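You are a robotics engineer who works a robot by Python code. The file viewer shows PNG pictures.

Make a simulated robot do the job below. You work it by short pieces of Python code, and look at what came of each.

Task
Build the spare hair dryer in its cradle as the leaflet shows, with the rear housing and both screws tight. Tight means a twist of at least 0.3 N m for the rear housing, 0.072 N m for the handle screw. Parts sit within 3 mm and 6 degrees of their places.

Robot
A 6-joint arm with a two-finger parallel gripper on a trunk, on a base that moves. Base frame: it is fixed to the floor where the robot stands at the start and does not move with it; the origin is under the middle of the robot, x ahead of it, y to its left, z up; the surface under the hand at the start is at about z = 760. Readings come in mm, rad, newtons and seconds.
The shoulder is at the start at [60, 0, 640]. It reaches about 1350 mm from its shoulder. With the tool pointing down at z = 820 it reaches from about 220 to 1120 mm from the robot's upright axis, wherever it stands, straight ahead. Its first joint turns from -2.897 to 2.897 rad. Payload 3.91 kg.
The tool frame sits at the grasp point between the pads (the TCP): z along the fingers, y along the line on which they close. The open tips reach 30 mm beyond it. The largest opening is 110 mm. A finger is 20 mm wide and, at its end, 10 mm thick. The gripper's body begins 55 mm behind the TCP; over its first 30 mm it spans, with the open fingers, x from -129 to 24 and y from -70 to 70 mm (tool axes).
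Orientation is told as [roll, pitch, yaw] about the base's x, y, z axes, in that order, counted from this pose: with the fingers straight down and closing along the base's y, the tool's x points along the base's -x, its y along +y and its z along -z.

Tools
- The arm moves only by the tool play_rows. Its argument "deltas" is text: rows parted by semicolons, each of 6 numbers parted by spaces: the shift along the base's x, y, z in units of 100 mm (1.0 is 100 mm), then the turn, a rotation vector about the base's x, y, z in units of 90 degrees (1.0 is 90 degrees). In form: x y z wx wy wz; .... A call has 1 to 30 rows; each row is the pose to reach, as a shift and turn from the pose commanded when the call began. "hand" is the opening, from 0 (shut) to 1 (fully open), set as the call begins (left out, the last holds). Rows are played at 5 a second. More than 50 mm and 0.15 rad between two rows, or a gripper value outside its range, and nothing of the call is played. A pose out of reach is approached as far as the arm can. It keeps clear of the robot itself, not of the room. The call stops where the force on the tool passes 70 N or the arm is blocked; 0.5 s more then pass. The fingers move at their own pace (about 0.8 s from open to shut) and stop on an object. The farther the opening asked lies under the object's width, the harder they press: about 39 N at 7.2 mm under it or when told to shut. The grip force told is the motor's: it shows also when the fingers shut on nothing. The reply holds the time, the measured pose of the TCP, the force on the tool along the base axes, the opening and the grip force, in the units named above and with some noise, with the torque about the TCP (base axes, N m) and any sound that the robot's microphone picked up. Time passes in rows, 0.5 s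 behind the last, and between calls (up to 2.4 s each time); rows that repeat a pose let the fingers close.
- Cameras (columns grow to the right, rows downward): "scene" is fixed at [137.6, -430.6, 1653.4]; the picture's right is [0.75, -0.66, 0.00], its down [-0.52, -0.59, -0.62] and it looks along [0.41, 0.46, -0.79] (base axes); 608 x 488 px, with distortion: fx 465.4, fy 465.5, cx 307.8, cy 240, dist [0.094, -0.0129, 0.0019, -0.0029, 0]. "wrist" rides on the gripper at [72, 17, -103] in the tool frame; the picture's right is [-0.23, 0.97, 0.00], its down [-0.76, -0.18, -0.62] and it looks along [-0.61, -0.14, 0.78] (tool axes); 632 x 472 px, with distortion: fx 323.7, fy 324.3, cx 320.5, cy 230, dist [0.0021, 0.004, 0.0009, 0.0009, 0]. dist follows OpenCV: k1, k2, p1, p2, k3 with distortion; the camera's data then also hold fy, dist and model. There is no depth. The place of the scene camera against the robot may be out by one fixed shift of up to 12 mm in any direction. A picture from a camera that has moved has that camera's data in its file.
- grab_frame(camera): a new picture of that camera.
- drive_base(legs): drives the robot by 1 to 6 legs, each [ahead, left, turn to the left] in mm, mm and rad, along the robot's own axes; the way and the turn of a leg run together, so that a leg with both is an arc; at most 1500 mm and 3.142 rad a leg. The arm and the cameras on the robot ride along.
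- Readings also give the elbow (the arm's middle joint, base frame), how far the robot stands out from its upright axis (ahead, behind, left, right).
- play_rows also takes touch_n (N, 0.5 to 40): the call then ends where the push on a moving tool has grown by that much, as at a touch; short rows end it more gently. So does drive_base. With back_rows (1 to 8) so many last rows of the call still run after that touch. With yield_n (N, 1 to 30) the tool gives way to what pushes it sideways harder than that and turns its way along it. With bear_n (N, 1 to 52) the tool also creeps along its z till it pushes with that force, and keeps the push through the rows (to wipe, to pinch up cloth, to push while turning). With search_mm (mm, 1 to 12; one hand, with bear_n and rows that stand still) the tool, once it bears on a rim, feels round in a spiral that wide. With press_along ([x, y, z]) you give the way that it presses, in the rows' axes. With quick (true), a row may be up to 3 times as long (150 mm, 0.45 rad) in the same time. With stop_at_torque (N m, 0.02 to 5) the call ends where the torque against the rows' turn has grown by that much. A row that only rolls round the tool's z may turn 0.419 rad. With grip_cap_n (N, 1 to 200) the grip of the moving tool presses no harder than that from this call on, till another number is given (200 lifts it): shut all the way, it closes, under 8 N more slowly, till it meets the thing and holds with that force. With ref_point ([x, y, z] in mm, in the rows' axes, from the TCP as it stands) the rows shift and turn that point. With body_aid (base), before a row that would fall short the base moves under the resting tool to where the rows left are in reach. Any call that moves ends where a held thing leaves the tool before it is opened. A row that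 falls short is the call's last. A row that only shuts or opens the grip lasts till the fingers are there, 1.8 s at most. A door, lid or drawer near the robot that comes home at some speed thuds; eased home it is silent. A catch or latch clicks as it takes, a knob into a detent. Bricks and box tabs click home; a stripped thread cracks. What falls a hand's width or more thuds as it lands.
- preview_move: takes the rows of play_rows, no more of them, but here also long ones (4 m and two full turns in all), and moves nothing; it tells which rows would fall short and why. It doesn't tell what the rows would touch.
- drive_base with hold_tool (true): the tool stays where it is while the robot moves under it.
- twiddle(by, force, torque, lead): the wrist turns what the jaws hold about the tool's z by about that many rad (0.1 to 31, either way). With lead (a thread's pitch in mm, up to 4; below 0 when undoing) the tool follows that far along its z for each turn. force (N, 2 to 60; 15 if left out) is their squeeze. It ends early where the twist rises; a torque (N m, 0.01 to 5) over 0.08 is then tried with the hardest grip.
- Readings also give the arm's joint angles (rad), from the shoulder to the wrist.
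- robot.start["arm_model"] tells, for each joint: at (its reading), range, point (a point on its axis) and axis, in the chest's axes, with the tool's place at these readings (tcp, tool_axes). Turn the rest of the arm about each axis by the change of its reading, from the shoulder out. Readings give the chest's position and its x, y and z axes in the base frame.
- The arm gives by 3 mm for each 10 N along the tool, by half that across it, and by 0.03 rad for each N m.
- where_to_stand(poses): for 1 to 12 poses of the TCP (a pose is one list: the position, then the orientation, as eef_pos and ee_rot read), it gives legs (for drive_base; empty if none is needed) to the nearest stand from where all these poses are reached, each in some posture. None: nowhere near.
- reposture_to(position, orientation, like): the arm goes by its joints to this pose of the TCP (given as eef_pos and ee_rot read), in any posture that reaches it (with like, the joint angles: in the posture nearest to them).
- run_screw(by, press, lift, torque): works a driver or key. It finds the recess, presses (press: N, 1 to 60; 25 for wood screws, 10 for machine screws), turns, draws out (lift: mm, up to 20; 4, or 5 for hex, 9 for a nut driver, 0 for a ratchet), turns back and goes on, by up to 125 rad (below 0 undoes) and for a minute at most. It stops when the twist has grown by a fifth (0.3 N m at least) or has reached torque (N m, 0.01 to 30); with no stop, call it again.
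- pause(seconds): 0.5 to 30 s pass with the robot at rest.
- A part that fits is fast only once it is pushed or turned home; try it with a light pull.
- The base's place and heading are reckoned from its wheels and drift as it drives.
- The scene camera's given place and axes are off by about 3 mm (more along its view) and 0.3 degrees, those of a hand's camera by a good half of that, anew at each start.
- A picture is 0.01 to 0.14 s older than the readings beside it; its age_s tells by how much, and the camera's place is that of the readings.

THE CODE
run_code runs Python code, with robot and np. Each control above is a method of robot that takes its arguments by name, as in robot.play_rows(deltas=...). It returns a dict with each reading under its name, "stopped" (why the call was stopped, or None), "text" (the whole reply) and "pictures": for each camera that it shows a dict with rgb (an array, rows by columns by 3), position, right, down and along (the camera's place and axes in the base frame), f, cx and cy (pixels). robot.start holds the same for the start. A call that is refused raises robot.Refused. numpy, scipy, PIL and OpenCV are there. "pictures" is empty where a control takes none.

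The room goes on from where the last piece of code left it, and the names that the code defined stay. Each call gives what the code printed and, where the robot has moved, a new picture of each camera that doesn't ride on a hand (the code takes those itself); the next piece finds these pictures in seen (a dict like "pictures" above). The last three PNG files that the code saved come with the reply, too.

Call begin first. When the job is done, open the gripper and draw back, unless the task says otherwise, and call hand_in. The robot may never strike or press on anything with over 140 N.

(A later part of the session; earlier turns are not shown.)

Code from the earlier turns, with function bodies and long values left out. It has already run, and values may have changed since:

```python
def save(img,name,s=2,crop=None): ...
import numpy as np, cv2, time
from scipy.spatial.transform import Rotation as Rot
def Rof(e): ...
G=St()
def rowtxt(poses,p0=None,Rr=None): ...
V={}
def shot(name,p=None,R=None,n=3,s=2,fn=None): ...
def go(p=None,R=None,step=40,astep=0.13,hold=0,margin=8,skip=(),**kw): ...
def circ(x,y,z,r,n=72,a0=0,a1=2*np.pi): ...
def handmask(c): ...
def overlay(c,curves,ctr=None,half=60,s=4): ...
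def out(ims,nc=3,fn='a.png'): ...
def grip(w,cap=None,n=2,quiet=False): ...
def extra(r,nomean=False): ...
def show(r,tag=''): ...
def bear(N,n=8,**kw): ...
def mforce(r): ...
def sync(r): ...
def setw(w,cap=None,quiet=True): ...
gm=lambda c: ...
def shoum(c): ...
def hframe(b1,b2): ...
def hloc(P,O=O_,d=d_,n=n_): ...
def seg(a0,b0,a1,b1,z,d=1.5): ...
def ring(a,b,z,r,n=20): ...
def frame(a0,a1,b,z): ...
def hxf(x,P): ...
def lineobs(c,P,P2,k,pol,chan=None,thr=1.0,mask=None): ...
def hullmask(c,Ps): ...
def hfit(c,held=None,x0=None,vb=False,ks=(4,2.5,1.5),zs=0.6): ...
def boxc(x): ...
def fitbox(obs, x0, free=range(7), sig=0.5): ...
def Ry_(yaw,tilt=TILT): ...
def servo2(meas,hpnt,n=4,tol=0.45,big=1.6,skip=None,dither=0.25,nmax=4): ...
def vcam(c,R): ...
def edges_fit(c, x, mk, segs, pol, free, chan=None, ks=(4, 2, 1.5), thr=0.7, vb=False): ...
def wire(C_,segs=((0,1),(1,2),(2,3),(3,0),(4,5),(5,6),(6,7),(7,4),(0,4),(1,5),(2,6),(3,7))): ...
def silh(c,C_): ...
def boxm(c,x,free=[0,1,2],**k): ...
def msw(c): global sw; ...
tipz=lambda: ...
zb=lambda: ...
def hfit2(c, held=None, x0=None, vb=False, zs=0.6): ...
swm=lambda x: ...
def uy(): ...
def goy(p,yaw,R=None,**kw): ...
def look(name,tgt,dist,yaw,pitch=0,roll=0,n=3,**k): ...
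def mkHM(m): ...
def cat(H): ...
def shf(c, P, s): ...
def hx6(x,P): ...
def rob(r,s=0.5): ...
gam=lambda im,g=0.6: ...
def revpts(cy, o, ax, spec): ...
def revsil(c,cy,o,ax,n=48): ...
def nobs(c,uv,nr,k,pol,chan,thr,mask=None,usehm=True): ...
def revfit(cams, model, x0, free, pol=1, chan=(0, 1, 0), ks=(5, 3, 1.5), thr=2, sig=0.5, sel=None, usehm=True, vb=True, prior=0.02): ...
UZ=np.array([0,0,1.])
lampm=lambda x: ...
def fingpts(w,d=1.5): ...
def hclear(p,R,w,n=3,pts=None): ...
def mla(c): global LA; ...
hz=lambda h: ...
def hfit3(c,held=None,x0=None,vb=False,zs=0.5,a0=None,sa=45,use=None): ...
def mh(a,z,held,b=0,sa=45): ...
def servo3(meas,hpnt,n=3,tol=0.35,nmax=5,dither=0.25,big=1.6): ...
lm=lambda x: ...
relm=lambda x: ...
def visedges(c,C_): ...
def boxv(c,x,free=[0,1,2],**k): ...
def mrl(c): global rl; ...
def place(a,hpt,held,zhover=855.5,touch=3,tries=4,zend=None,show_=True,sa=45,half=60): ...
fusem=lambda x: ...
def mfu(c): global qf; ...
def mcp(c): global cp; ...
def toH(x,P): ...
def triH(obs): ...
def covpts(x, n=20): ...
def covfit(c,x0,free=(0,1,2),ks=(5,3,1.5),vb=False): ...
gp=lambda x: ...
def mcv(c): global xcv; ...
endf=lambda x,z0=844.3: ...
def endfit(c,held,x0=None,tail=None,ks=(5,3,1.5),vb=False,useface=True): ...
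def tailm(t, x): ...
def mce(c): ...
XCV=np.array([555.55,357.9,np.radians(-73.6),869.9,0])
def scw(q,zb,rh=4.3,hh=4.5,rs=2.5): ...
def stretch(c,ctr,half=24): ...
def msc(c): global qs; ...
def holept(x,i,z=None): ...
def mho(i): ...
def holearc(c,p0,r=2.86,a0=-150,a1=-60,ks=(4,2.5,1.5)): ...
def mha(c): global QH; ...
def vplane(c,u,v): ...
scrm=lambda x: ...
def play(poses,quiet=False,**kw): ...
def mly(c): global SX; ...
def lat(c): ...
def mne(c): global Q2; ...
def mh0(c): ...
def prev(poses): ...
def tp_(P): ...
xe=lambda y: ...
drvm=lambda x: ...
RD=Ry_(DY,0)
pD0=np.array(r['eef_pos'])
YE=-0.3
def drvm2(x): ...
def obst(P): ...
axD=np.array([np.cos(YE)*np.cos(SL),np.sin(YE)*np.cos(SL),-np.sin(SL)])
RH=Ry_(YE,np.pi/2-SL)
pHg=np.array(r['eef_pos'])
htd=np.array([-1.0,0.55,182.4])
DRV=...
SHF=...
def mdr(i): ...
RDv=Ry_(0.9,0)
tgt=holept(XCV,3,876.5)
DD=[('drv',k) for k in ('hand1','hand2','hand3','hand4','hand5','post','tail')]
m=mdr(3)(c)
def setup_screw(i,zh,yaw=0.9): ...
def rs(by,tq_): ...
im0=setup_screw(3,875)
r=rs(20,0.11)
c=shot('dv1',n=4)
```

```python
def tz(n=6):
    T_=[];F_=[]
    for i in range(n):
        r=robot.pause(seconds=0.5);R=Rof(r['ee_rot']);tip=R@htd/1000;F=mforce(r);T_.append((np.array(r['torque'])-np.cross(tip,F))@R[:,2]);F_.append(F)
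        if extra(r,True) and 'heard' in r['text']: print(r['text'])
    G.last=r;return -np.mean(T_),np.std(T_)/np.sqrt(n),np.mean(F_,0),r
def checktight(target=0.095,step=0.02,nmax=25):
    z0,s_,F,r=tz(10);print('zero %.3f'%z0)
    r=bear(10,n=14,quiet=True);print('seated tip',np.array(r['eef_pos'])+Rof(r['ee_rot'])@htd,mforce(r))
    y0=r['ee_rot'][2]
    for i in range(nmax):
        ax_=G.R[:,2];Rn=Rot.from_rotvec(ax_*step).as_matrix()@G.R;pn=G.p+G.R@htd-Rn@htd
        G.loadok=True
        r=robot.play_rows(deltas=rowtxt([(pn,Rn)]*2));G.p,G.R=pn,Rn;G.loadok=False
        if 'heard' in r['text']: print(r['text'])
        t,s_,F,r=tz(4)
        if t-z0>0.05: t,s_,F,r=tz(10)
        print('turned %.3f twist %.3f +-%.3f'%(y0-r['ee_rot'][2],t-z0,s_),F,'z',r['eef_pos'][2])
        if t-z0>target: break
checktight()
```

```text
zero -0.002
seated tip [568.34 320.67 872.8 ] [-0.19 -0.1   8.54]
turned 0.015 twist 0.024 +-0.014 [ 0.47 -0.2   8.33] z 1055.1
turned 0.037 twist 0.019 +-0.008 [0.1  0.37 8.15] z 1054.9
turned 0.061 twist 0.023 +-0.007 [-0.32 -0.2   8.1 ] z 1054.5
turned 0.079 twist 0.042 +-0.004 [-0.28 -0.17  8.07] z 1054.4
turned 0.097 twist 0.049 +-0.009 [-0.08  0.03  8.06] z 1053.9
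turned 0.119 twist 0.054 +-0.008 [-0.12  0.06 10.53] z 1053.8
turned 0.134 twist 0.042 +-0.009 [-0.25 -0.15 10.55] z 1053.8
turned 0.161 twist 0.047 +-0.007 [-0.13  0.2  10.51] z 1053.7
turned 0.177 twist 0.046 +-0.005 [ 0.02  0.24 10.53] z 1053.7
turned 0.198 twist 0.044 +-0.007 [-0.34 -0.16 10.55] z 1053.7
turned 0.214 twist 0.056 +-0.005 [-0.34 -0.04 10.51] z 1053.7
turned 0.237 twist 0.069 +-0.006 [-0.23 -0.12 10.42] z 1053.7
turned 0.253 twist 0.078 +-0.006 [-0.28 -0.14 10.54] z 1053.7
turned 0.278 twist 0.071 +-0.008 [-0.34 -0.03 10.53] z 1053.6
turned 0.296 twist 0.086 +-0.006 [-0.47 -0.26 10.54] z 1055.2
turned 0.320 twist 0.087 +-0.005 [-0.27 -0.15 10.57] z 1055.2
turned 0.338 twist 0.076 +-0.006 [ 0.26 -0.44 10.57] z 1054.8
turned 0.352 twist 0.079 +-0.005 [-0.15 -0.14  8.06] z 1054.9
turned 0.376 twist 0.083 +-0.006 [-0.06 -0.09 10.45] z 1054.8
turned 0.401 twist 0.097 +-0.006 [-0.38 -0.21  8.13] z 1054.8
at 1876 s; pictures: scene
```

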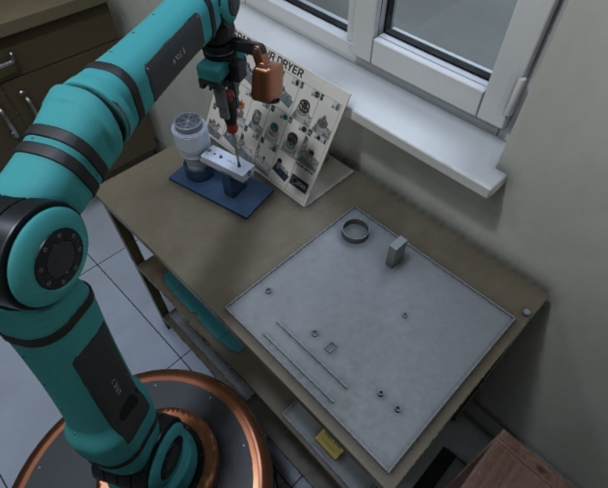

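```python
def tighten(z0,target=0.115,step=0.03,nmax=20,y0=None):
    y0=G.last['ee_rot'][2] if y0 is None else y0;hist=[]
    for i in range(nmax):
        ax_=G.R[:,2];Rn=Rot.from_rotvec(ax_*step).as_matrix()@G.R;pn=G.p+G.R@htd-Rn@htd
        r=robot.play_rows(deltas=rowtxt([(pn,Rn)]*2));G.p,G.R=pn,Rn
        if 'heard' in r['text'] or r['stopped']: print(r['text']);break
        t,s_,F,r=tz(4)
        if t-z0>0.07: t,s_,F,r=tz(12)
        hist.append(t-z0);print('turned %.3f twist %.3f +-%.3f'%(y0-r['ee_rot'][2],t-z0,s_),F,'z',r['eef_pos'][2])
        if t-z0>target or (len(hist)>1 and np.mean(hist[-2:])>target-0.004): break
        if len(hist)>3 and hist[-1]<max(hist)-0.04: print('twist fell');break
tighten(-0.002,nmax=9)
```

```text
turned 0.022 twist 0.103 +-0.006 [-0.72  0.34  8.1 ] z 1055.3
turned 0.053 twist 0.091 +-0.005 [-0.69  0.38  8.08] z 1053.7
turned 0.088 twist 0.076 +-0.007 [-0.59 -0.06  8.09] z 1053.4
turned 0.114 twist 0.088 +-0.006 [-0.58  0.08  8.05] z 1054.1
turned 0.147 twist 0.095 +-0.006 [-0.49 -0.04  8.15] z 1054.9
turned 0.177 twist 0.111 +-0.007 [-0.95  0.47 10.53] z 1054.6
turned 0.207 twist 0.124 +-0.004 [-0.7  -0.74 10.35] z 1054.2
at 1937 s; pictures: scene
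```

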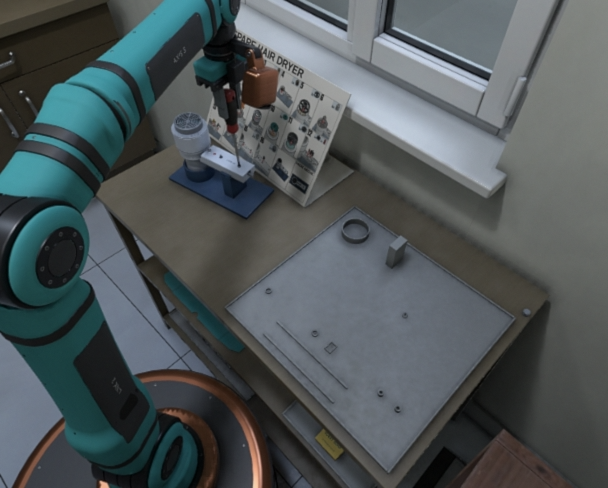

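```python
c=shot('dv2',n=3)
out([gam(cv2.resize(x_['rgb'][100:300,220:420],None,fx=3,fy=3,interpolation=cv2.INTER_CUBIC),0.7) for x_ in (V['dh4'],V['dv1'],c)],3)
def unseat():
    ax_=G.R[:,2];Rn=Rot.from_rotvec(-ax_*0.02).as_matrix()@G.R;pn=G.p+G.R@htd-Rn@htd
    go(pn+[0,0,2],Rn,margin=None,hold=1);go(G.p+[0,0,12],step=2,margin=None,hold=1)
unseat()
```

```text
t1938 p [568.6, 323.1, 1054.2] e [-0.014, -0.008, -1.315] F [0.3, -0.1, 5.7] T [-0.05, 0.08, 0.06] w 32.7 gf 38.7 | 
 t1940 p [567.2, 321.6, 1064.0] e [-0.007, -0.005, -1.315] F [-0.9, 0.7, -0.7] T [-0.02, -0.02, -0.01] w 32.7 gf 38.2 |
at 1939 s; pictures: scene, a.png
```

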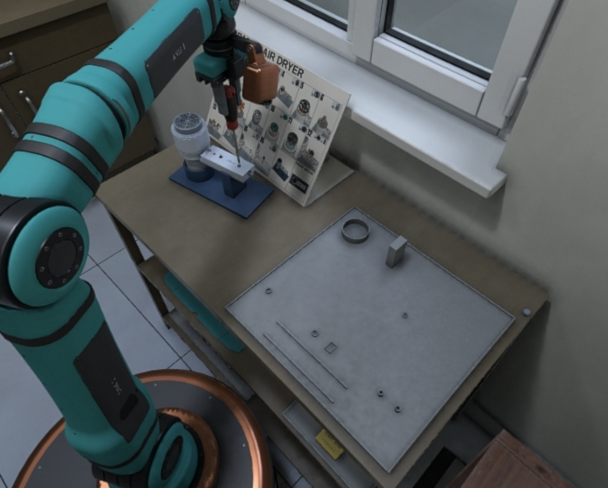

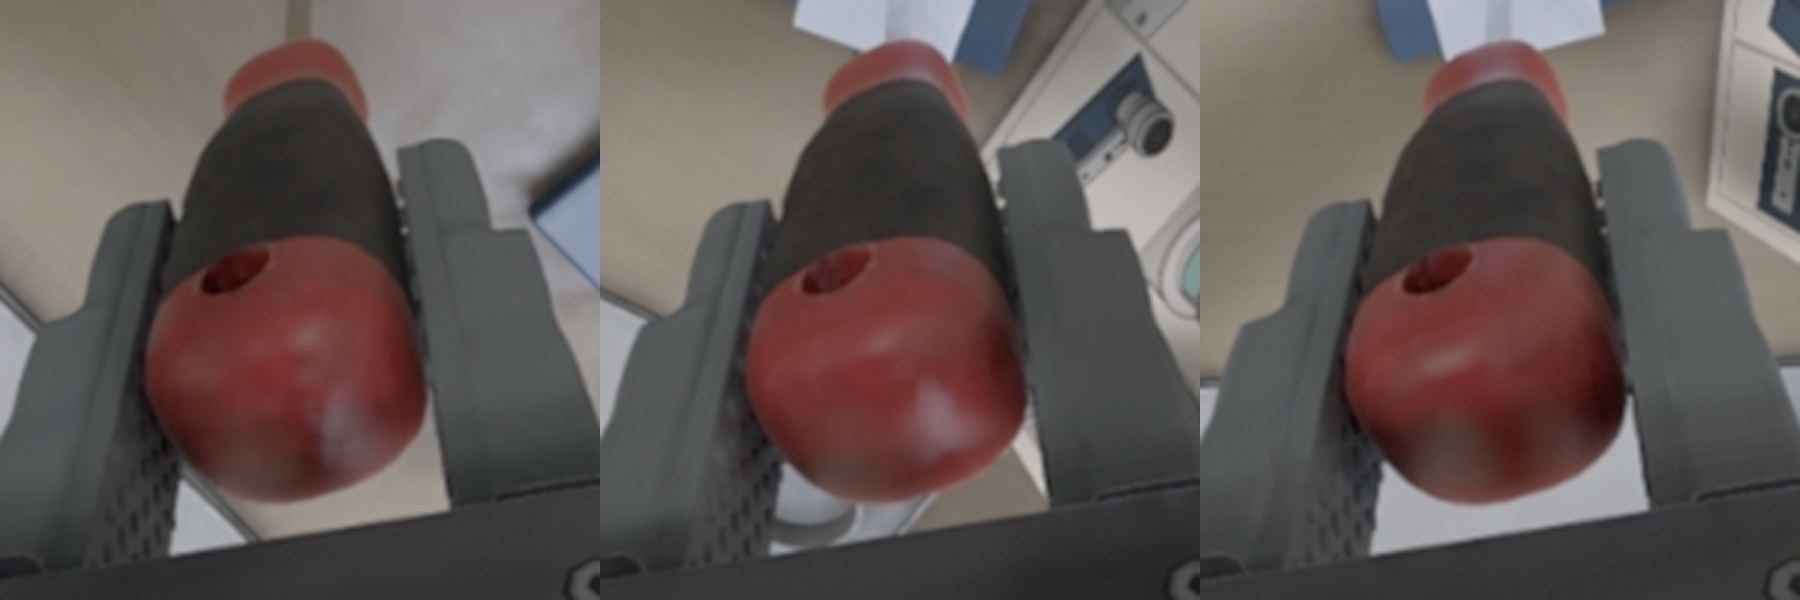

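```python
import inspect
go(G.p+[0,0,9],step=3,quiet=True,margin=None)
tip=G.p+G.R@htd;print(tip)
R=Ry_(0.9,0)
mid=holept(XCV,1,tip[2])
goy(tip-R@htd,0.9,R,quiet=True,skip=DD,hold=1,margin=4)
print(holept(XCV,0,876.5),holept(XCV,1,876.5),holept(XCV,2,876.5))
t0=holept(XCV,0,tip[2]);u=np.r_[np.cos(XCV[2]),np.sin(XCV[2]),0]
go(t0+u*10-R@htd,R,step=12,quiet=True,skip=DD,hold=1,margin=4)
c=shot('dv0',n=3)
im=overlay(c,[circ(*holept(XCV,0,876.5),4.4,16),[c['P']+c['R']@htd]],ctr=holept(XCV,0,876.5),half=35,s=8)
out([im],'a.png') if False else None
print(type(im));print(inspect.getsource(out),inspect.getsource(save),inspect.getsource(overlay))
```

```text
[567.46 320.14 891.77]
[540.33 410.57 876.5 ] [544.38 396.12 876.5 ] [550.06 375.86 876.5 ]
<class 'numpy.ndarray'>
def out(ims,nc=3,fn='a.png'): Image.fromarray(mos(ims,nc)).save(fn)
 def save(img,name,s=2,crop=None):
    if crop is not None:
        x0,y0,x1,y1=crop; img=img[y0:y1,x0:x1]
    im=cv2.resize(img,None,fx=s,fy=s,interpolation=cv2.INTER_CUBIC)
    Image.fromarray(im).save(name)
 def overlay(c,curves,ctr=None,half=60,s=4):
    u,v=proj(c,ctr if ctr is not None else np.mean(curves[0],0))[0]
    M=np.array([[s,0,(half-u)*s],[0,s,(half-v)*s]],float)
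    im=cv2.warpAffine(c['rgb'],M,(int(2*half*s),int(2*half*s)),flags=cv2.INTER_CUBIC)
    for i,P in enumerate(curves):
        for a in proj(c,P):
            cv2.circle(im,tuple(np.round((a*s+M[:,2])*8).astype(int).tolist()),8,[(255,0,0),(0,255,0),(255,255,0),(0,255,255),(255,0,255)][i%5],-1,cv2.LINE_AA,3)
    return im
at 1947 s; pictures: scene
```

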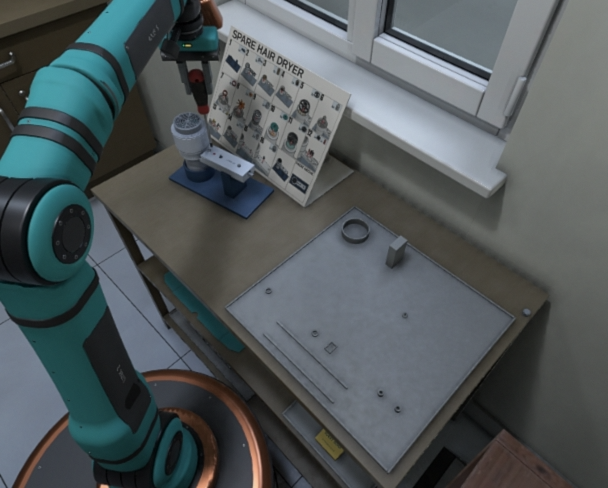

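```python
t0=holept(XCV,0,884.5)
go(np.r_[t0[:2],888]-R@htd,R,step=4,quiet=True,skip=DD,hold=1,margin=4)
c=shot('dv0',n=3)
im=overlay(c,[circ(*holept(XCV,0,876.5),4.4,16),[c['P']+c['R']@htd]],ctr=holept(XCV,0,876.5),half=35,s=10)
out([im],1);save(c['rgb'],'b.png',2)
print(G.last['wrist_force'])
```

```text
[0.1, -0.4, -0.8]
at 1948 s; pictures: scene, a.png, b.png
```

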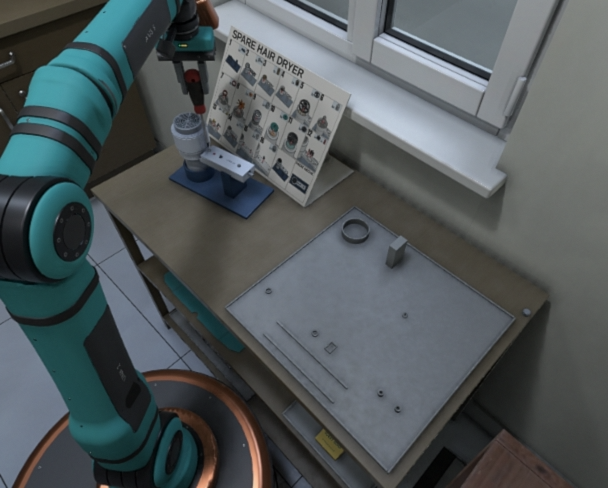

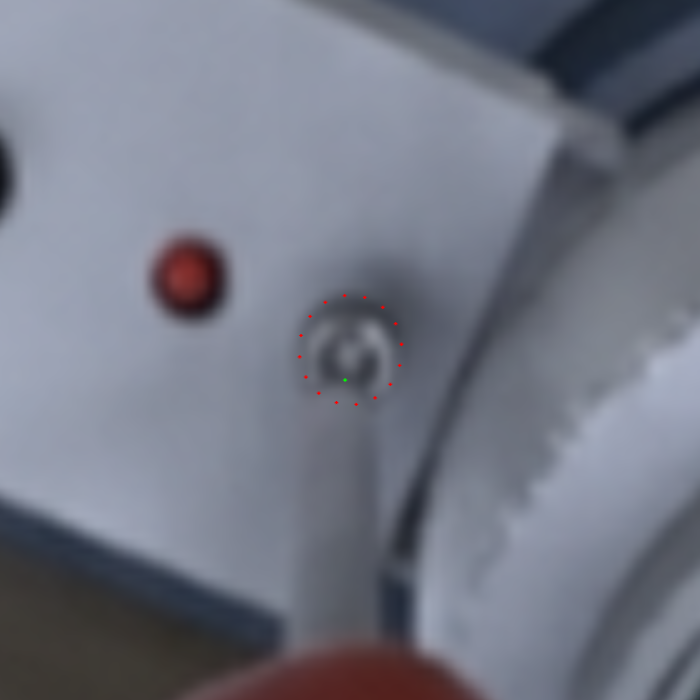

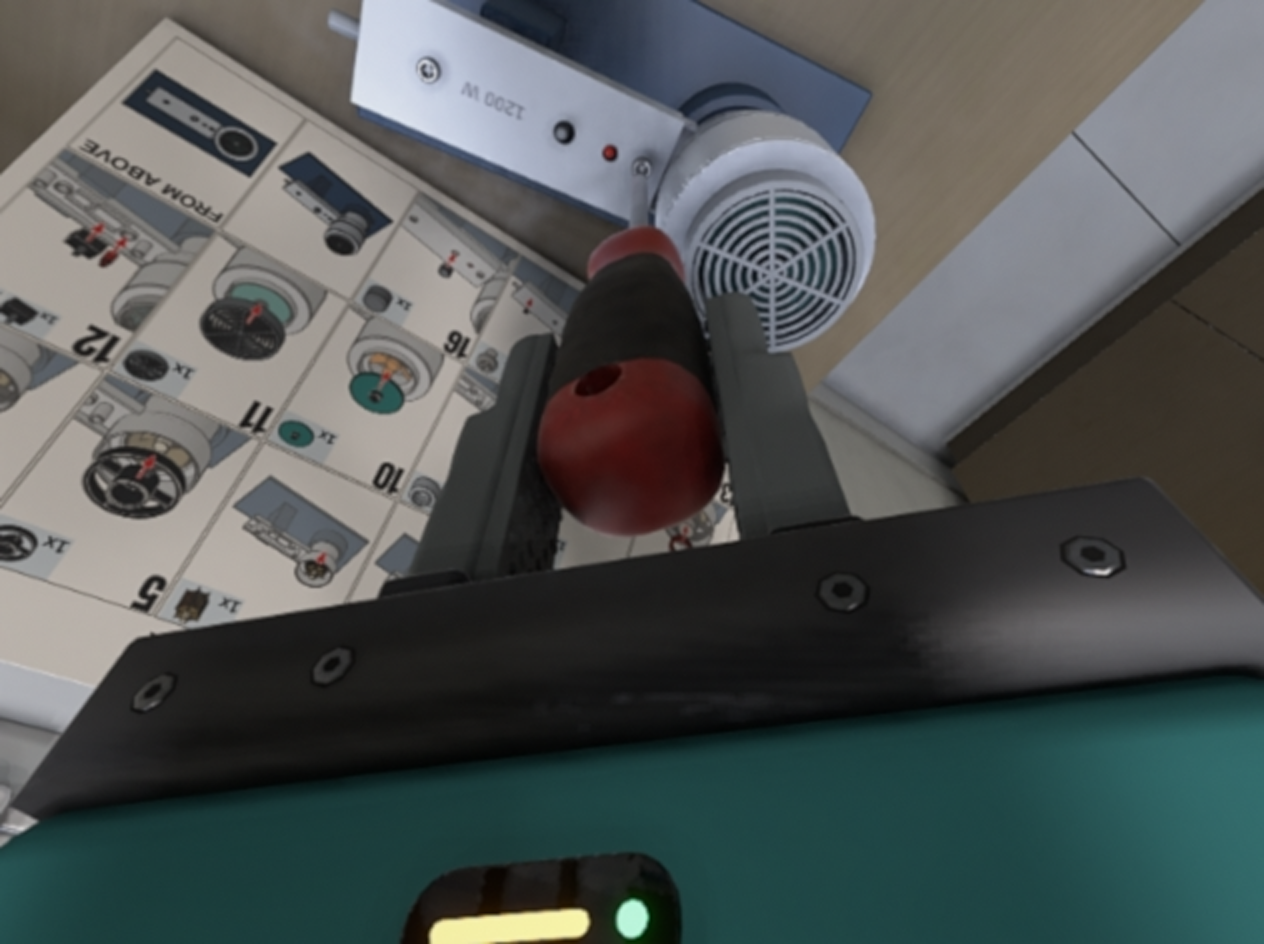

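```python
print('DRV z range',DRV[:,2].min(),DRV[:,2].max(),'SHF',SHF[:,2].min(),SHF[:,2].max(),DD)
go(holept(XCV,0,883.5)-R@htd,R,step=2,quiet=True,skip=DD,hold=1,margin=4)
im=setup_screw(0,876.5);out([im],1)
print(G.last['eef_pos'],G.last['ee_rot'],G.last['wrist_force'])
```

```text
DRV z range -25.0 85.0 SHF 80.0 183.0 [('drv', 'hand1'), ('drv', 'hand2'), ('drv', 'hand3'), ('drv', 'hand4'), ('drv', 'hand5'), ('drv', 'post'), ('drv', 'tail')]
cover [555.69 357.35  -1.3  869.9    0.  ] yaw -74.55 n 131 mad 0.01
  servo [ 2.55  1.16 -6.94] [ 0.63 -0.77 -6.5 ] [ 0.67 -0.77 -6.57] [ 0.19  0.27 -6.21]
[540.7, 412.2, 1065.2] [-0.004, 0.002, 0.897] [-0.2, -0.5, -0.8]
at 1952 s; pictures: scene, a.png
```

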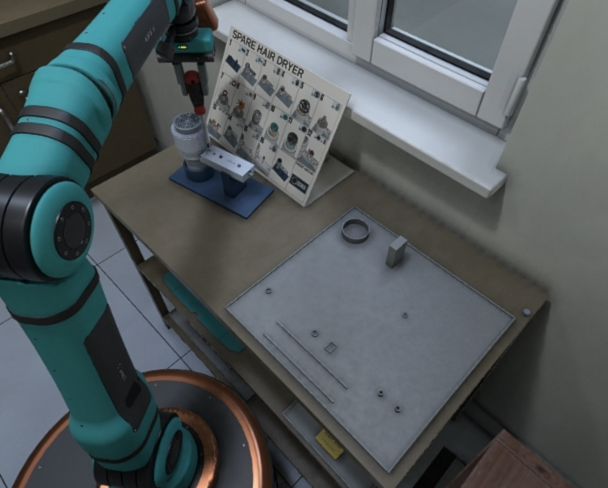

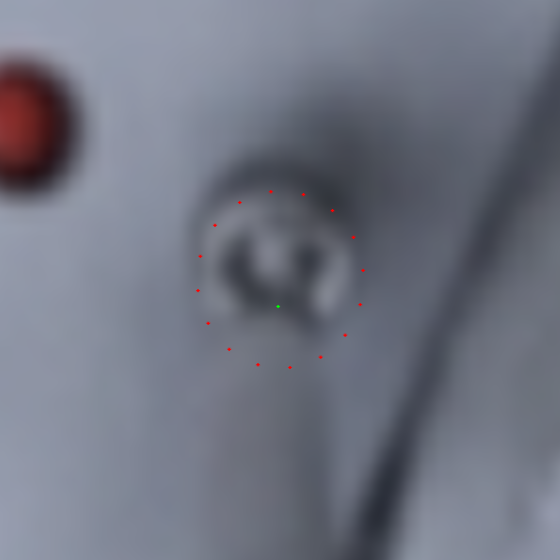

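```python
r=rs(13,0.11)
c=shot('dv1',n=3)
out([overlay(c,[circ(*holept(XCV,0,876.5),4.4,16),[c['P']+c['R']@htd]],ctr=holept(XCV,0,876.5),half=25,s=12)],1)
```

```text
time_s: 2004.8
eef_pos: [541.7, 409.5, 1061.0]
ee_rot: [0.007, 0.001, -1.652]
wrist_force: [-0.4, 0.0, -0.5]
torque: [0.0, 0.01, -0.01]
grip_width: 32.7
gripper_force: 38.6
turned: 8.412
tip [543.45 408.54 878.61]
at 2005 s; pictures: scene, a.png
```

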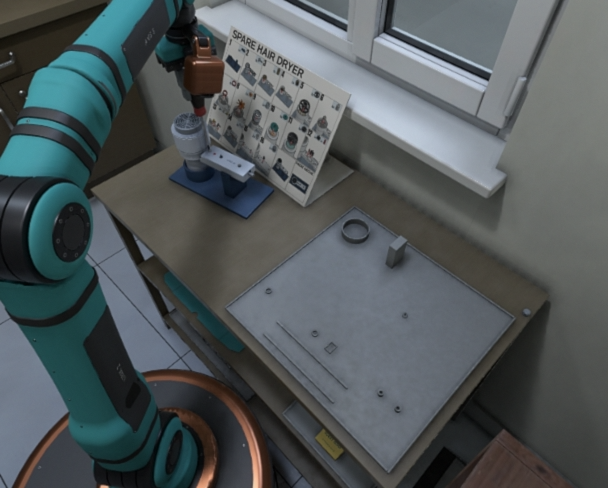

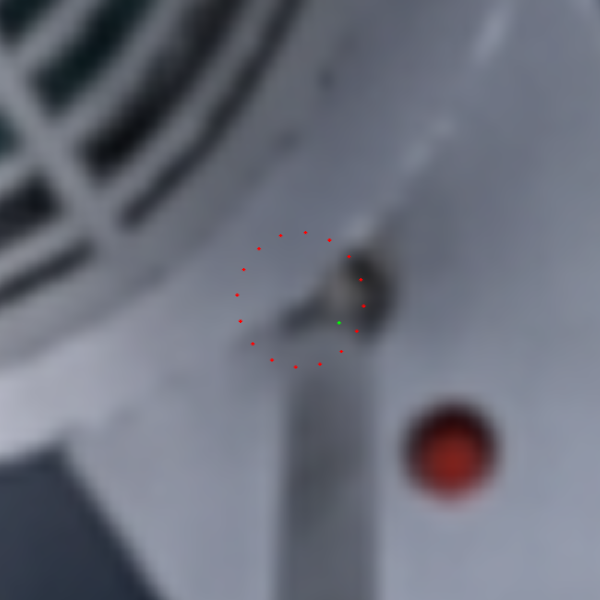

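```python
im0=setup_screw(0,875.5)
r=rs(13,0.11)
c=shot('dv1',n=3)
out([im0,overlay(c,[circ(*holept(XCV,0,875),4.4,16),[c['P']+c['R']@htd]],ctr=holept(XCV,0,875),half=17.5,s=16)],2)
```

```text
cover [557.03 356.52  -1.3  869.9    0.  ] yaw -74.34 n 129 mad 0.21
  servo [-0.99  2.87 -6.52] [-0.45 -0.29 -5.66]
time_s: 2060.6
eef_pos: [541.4, 409.3, 1059.4]
ee_rot: [0.0, 0.0, -1.515]
wrist_force: [-0.4, 0.2, -1.2]
torque: [0.01, -0.02, -0.01]
grip_width: 32.7
gripper_force: 38.4
turned: 12.182
tip [542.   408.33 877.  ]
at 2061 s; pictures: scene, a.png
```

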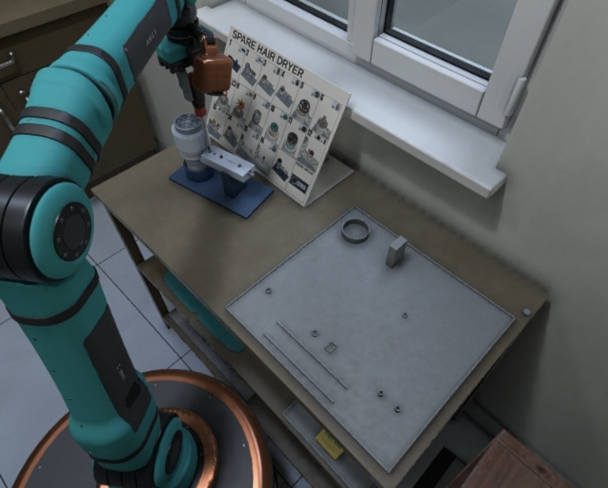

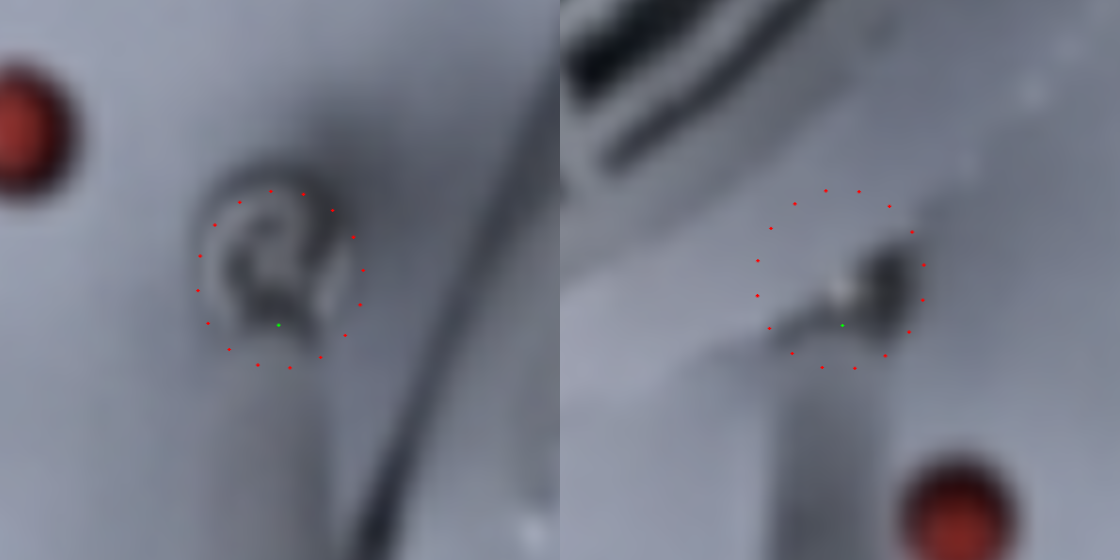

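```python
im0=setup_screw(0,874.5)
r=rs(11,0.11)
c=shot('dv1',n=3)
out([im0,overlay(c,[circ(*holept(XCV,0,874),4.4,16),[c['P']+c['R']@htd]],ctr=holept(XCV,0,874),half=17.5,s=16)],2)
```

```text
cover [557.09 357.01  -1.3  869.9    0.  ] yaw -74.34 n 132 mad 0.23
  servo [ 0.7   1.61 -5.61] [-0.36  0.65 -5.81]
time_s: 2092.8
eef_pos: [542.3, 411.0, 1054.3]
ee_rot: [0.001, 0.006, 0.813]
wrist_force: [-0.4, -0.2, -0.1]
torque: [-0.01, 0.02, 0.05]
grip_width: 32.7
gripper_force: 37.9
turned: 1.466
stopped: the twist has grown
tip [541.7  411.43 871.9 ]
at 2093 s; pictures: scene, a.png
```

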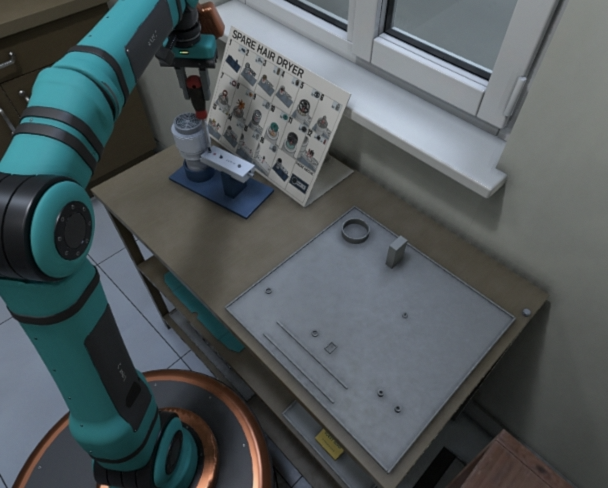

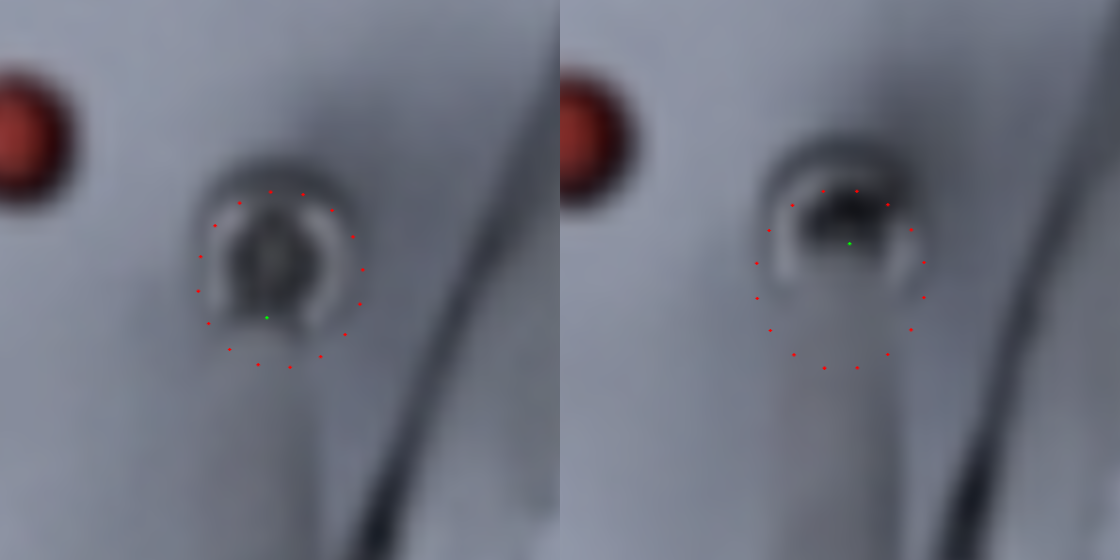

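```python
t,s_,F,r=tz(10);print('now %.3f +- %.3f'%(t,s_),F)
r=bear(10,n=14,quiet=True);print('seated tip',np.array(r['eef_pos'])+Rof(r['ee_rot'])@htd,mforce(r))
t,s_,F,r=tz(10);print('now %.3f +- %.3f'%(t,s_),F)
tighten(-0.002,nmax=8)
```

```text
now -0.015 +- 0.006 [ 0.01  0.04 -0.78]
seated tip [541.69 411.65 871.9 ] [-0.31  0.07  8.51]
now 0.004 +- 0.007 [-0.37 -0.05  8.32]
turned 0.026 twist 0.029 +-0.004 [-0.23  0.    8.39] z 1054.3
turned 0.059 twist 0.030 +-0.006 [-0.01  0.01  7.32] z 1053.6
turned 0.087 twist 0.090 +-0.006 [-0.2  -0.26 10.67] z 1054.8
turned 0.114 twist 0.089 +-0.006 [-0.17 -0.13  8.35] z 1054.8
turned 0.145 twist 0.102 +-0.005 [0.23 0.39 8.07] z 1054.8
turned 0.175 twist 0.104 +-0.004 [0.14 0.22 7.63] z 1053.6
turned 0.206 twist 0.110 +-0.005 [0.23 0.25 7.39] z 1053.7
turned 0.235 twist 0.112 +-0.006 [-0.27 -0.27  8.13] z 1054.4
at 2164 s; pictures: scene
```

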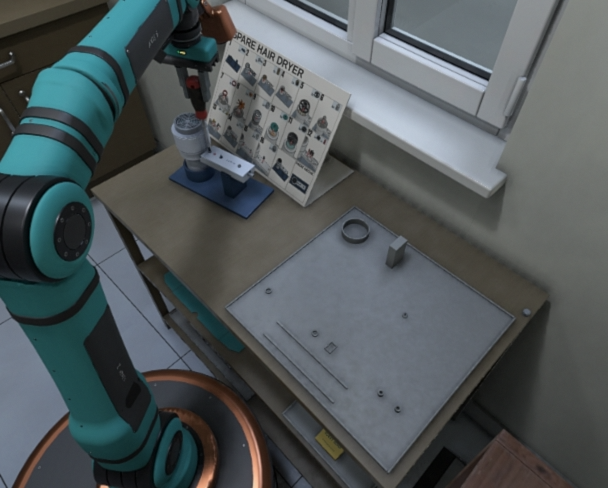

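```python
tighten(-0.002,nmax=1)
unseat()
t,s_,F,r=tz(12);print('free zero %.3f +- %.3f'%(t,s_),F)
go(G.p+[0,0,6],step=3,quiet=True,margin=None)
tip=G.p+G.R@htd;u=np.r_[np.cos(XCV[2]),np.sin(XCV[2]),0]
go(G.p+u*10,step=5,quiet=True,margin=None)
go(G.p+[0,0,25],step=8,quiet=True,skip=DD,margin=4,hold=1)
c=shot('dv2',n=3)
out([overlay(c,[circ(*holept(XCV,i,874),4.4,16)],ctr=holept(XCV,i,874),half=17.5,s=16) for i in (0,3)],2)
save(c['rgb'],'b.png',2)
print(G.p,uy())
```

```text
turned 0.030 twist 0.110 +-0.005 [-0.38  0.02  8.26] z 1054.4
 t2174 p [542.1, 409.7, 1054.4] e [0.0, 0.002, 0.567] F [-0.8, 0.7, 3.2] T [0.04, -0.04, 0.01] w 32.6 gf 37.9 | 
 t2175 p [540.0, 410.6, 1063.9] e [0.0, 0.001, 0.563] F [0.2, 0.0, -0.9] T [0.0, -0.02, 0.0] w 32.6 gf 38.2 | 
free zero 0.003 +- 0.004 [-0.04  0.03 -0.85]
[ 544.31  400.75 1095.34] 0.563314278839838
at 2185 s; pictures: scene, a.png, b.png
```

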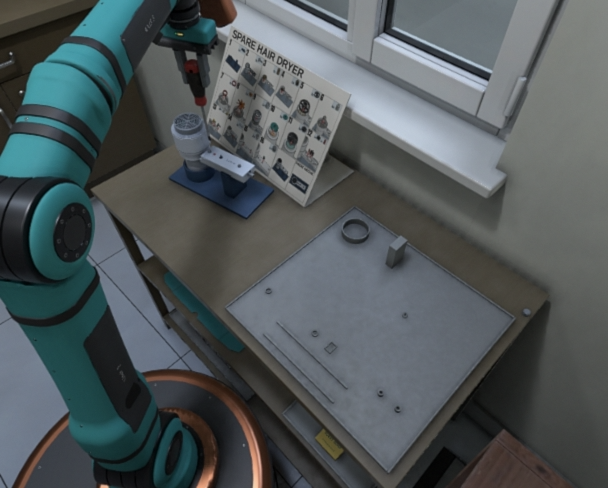

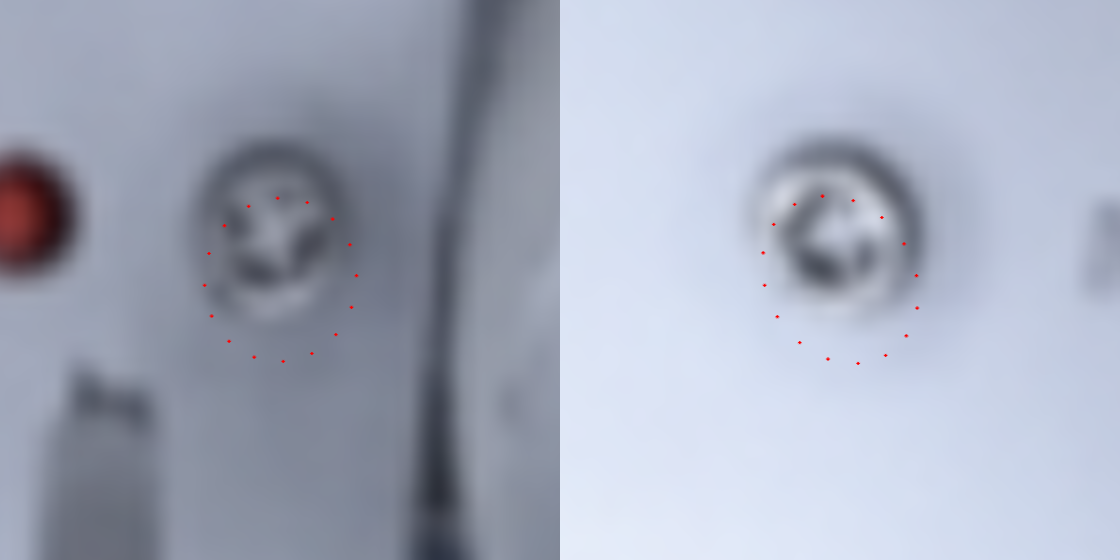

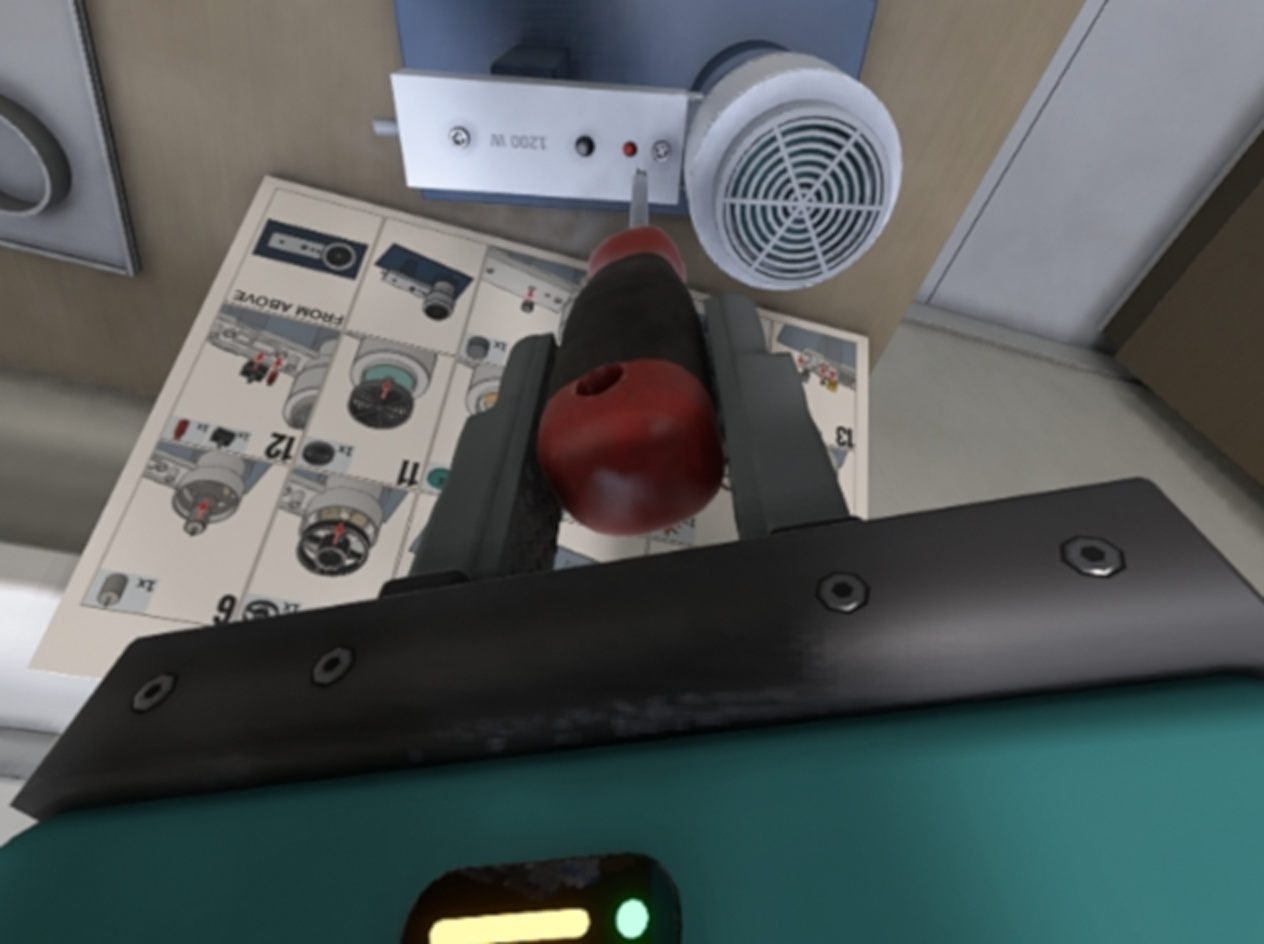

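```python
print(YE,pHg,axD,pD0,RH,RD)
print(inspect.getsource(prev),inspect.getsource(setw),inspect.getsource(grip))
go(G.p+[0,0,10],step=10,quiet=True,skip=DD,margin=4)
go(np.r_[550,370,1105],Ry_(0.4,0),step=20,quiet=True,skip=DD,margin=4)
goy([420,230,1080],YE,Ry_(YE,0),step=30,quiet=True)
go([360,300,1080],Ry_(YE,0.75),step=30,astep=0.1,hold=1)
c=shot('dv3',n=1);save(c['rgb'],'b.png',2)
```

```text
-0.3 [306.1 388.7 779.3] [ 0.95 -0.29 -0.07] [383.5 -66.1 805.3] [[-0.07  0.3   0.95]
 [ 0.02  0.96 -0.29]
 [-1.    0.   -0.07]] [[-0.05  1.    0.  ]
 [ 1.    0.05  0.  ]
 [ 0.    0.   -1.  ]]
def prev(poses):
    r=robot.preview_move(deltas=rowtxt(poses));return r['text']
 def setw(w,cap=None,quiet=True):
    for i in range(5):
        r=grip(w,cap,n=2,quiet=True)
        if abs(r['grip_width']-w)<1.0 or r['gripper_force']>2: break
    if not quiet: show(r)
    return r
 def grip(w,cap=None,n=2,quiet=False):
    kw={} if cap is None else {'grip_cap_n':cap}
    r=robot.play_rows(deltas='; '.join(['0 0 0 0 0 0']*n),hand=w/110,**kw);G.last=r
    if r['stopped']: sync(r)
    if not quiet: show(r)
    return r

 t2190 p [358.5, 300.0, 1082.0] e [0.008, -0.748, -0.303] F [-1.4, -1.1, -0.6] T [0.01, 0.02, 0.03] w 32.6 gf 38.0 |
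at 2191 s; pictures: scene, b.png
```

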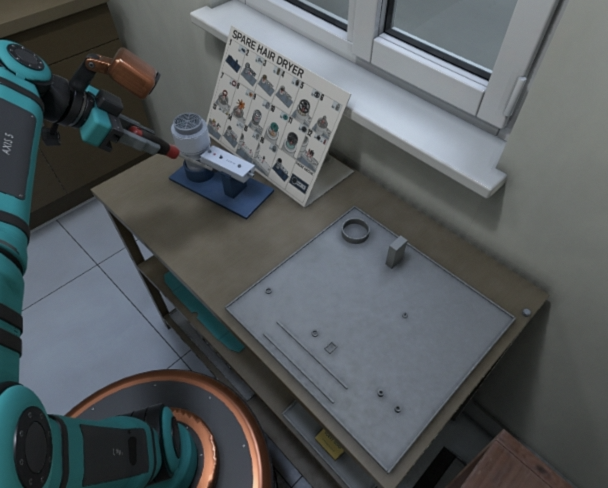

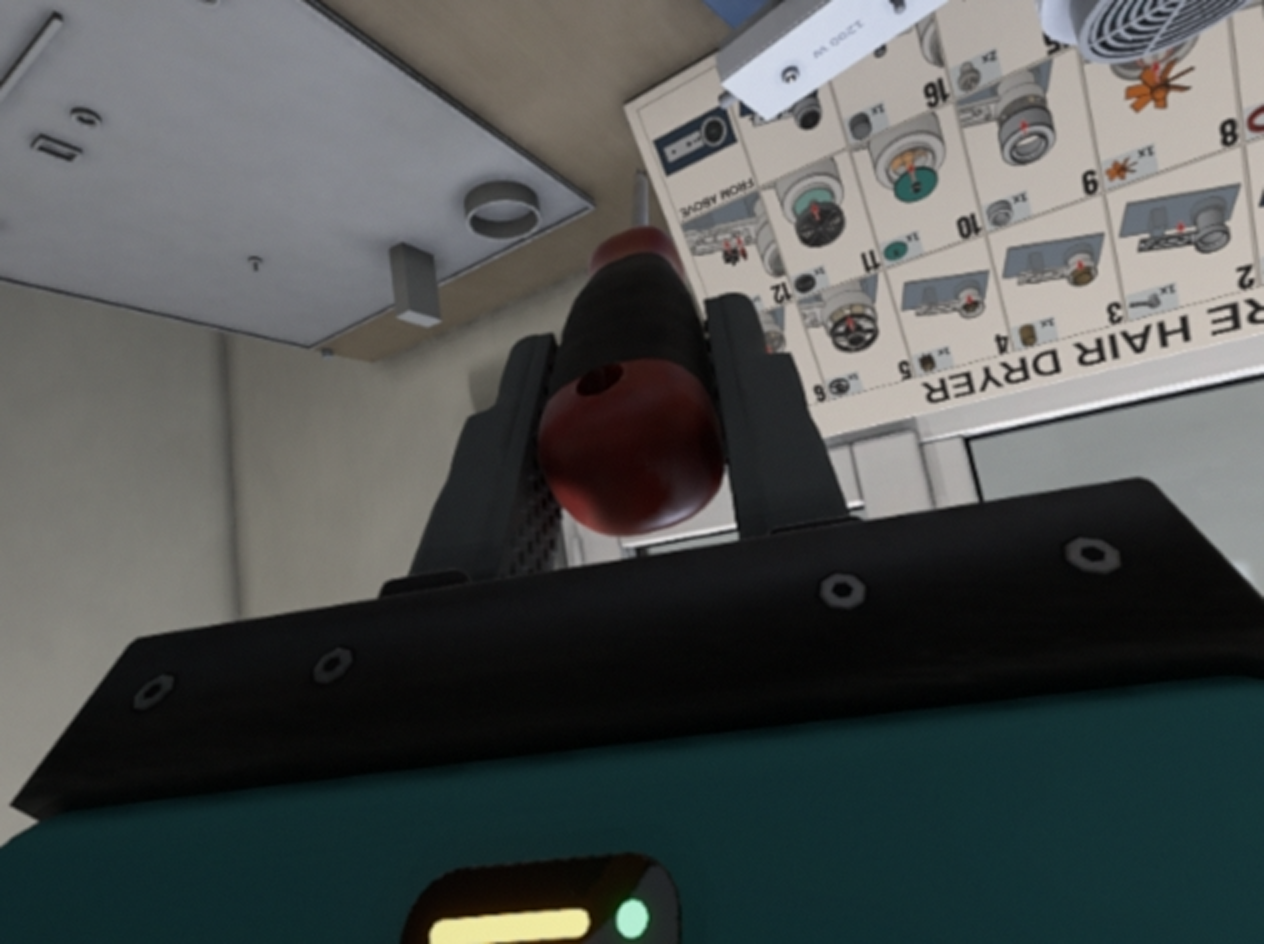

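```python
print(prev([(np.array([276,398,1010.]),RH),(np.array([300,390.5,900.]),RH),(pHg,RH)]))
go([276,398,1010],RH,step=25,astep=0.1,hold=1)
go([300,390.5,900],RH,step=25,hold=1)
go(pHg+[0,0,25],RH,step=20,hold=2,margin=4)
c=shot('dv4',n=1);save(c['rgb'],'b.png',2)
```

```text
every row is in reach
 t2193 p [275.7, 399.9, 1009.8] e [0.006, -1.502, -0.308] F [0.3, -0.2, -1.2] T [0.01, 0.04, 0.02] w 32.6 gf 38.4 | 
 t2194 p [300.1, 390.0, 901.5] e [0.001, -1.501, -0.298] F [-0.2, -0.5, -0.9] T [0.03, 0.07, -0.02] w 32.6 gf 38.0 | 
 t2196 p [306.5, 387.2, 802.9] e [-0.003, -1.499, -0.297] F [0.2, -0.5, -0.2] T [0.01, 0.07, -0.03] w 32.6 gf 38.7 | mean force: [-0.25, -0.2, -1.85]
at 2196 s; pictures: scene, b.png
```

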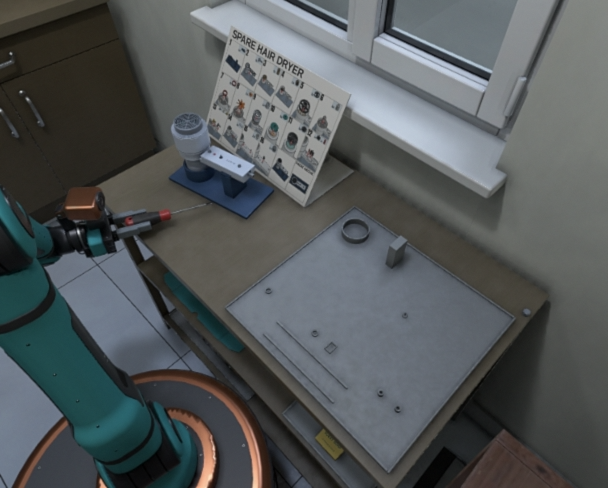

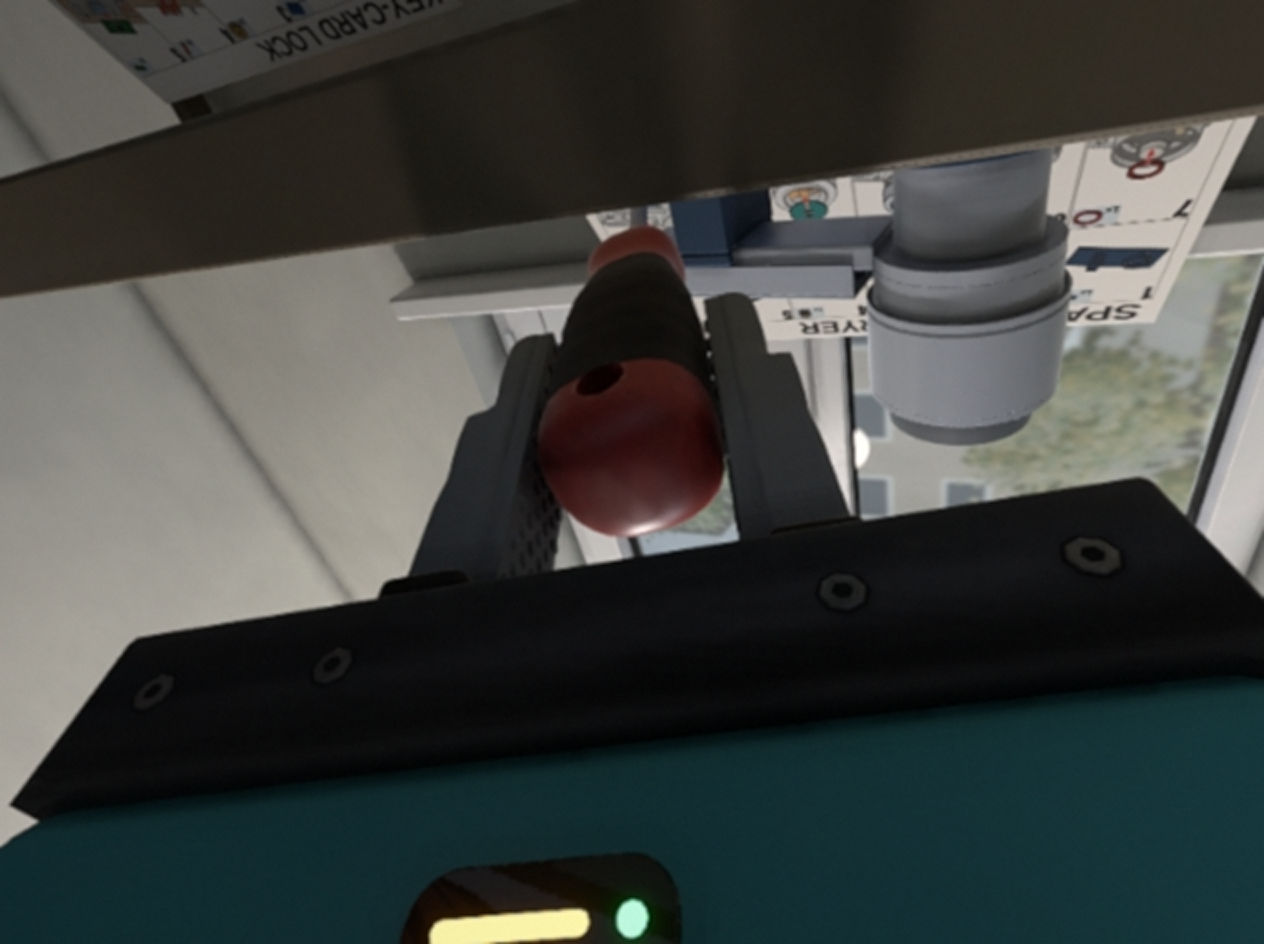

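```python
go(pHg+[0,0,7],RH,step=6,hold=1,margin=None,touch_n=4)
r=go(pHg+[0,0,-4],RH,step=1.0,margin=None,touch_n=3)
r=robot.pause(seconds=0.6);show(r);print(r['eef_pos'],r['torque'])
```

```text
t2197 p [305.0, 388.5, 787.7] e [0.001, -1.5, -0.301] F [0.1, 0.2, -1.5] T [-0.01, 0.05, -0.03] w 32.6 gf 37.9 | 
 t2200 p [306.1, 386.8, 778.1] e [-0.004, -1.499, -0.298] F [-0.3, -0.3, -0.2] T [0.01, 0.03, 0.0] w 32.6 gf 37.8 | stopped in row 11: TOUCH
 t2200 p [306.0, 386.8, 778.2] e [-0.003, -1.499, -0.298] F [-0.5, 0.5, -0.3] T [0.03, 0.06, 0.02] w 32.6 gf 38.1 | mean force: [-0.25, 0.02, -0.9]
[306.0, 386.8, 778.2] [0.03, 0.06, 0.02]
at 2200 s; pictures: scene
```

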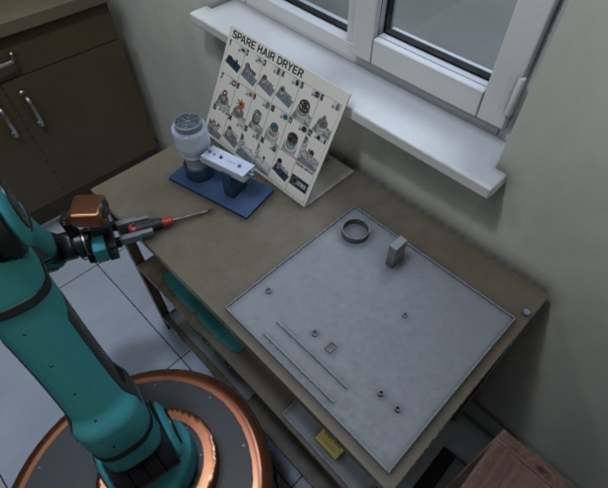

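```python
go(G.p+[0,0,-0.5],margin=None,hold=1)
r=setw(39);show(r)
r=robot.pause(seconds=1);c1=shot('dv5',n=1)
r=setw(56);show(r)
r=robot.pause(seconds=1);c=shot('dv6',n=1);out([c1['rgb'],c['rgb']],2,'b.png')
```

```text
t2201 p [306.0, 386.8, 778.2] e [-0.003, -1.499, -0.298] F [0.0, -0.3, -1.2] T [-0.01, 0.03, 0.01] w 32.6 gf 38.1 | 
 t2202 p [305.8, 389.4, 777.6] e [-0.018, -1.5, -0.282] F [-0.1, 0.7, 0.9] T [0.04, 0.0, 0.03] w 38.6 gf 0.1 | mean force: [-0.29, -0.1, -0.17]
 t2204 p [305.9, 389.4, 777.3] e [-0.039, -1.499, -0.262] F [0.2, 0.4, -0.8] T [0.0, 0.01, 0.02] w 55.4 gf 0.1 | mean force: [0.29, 0.19, -0.21]
at 2205 s; pictures: scene, b.png
```

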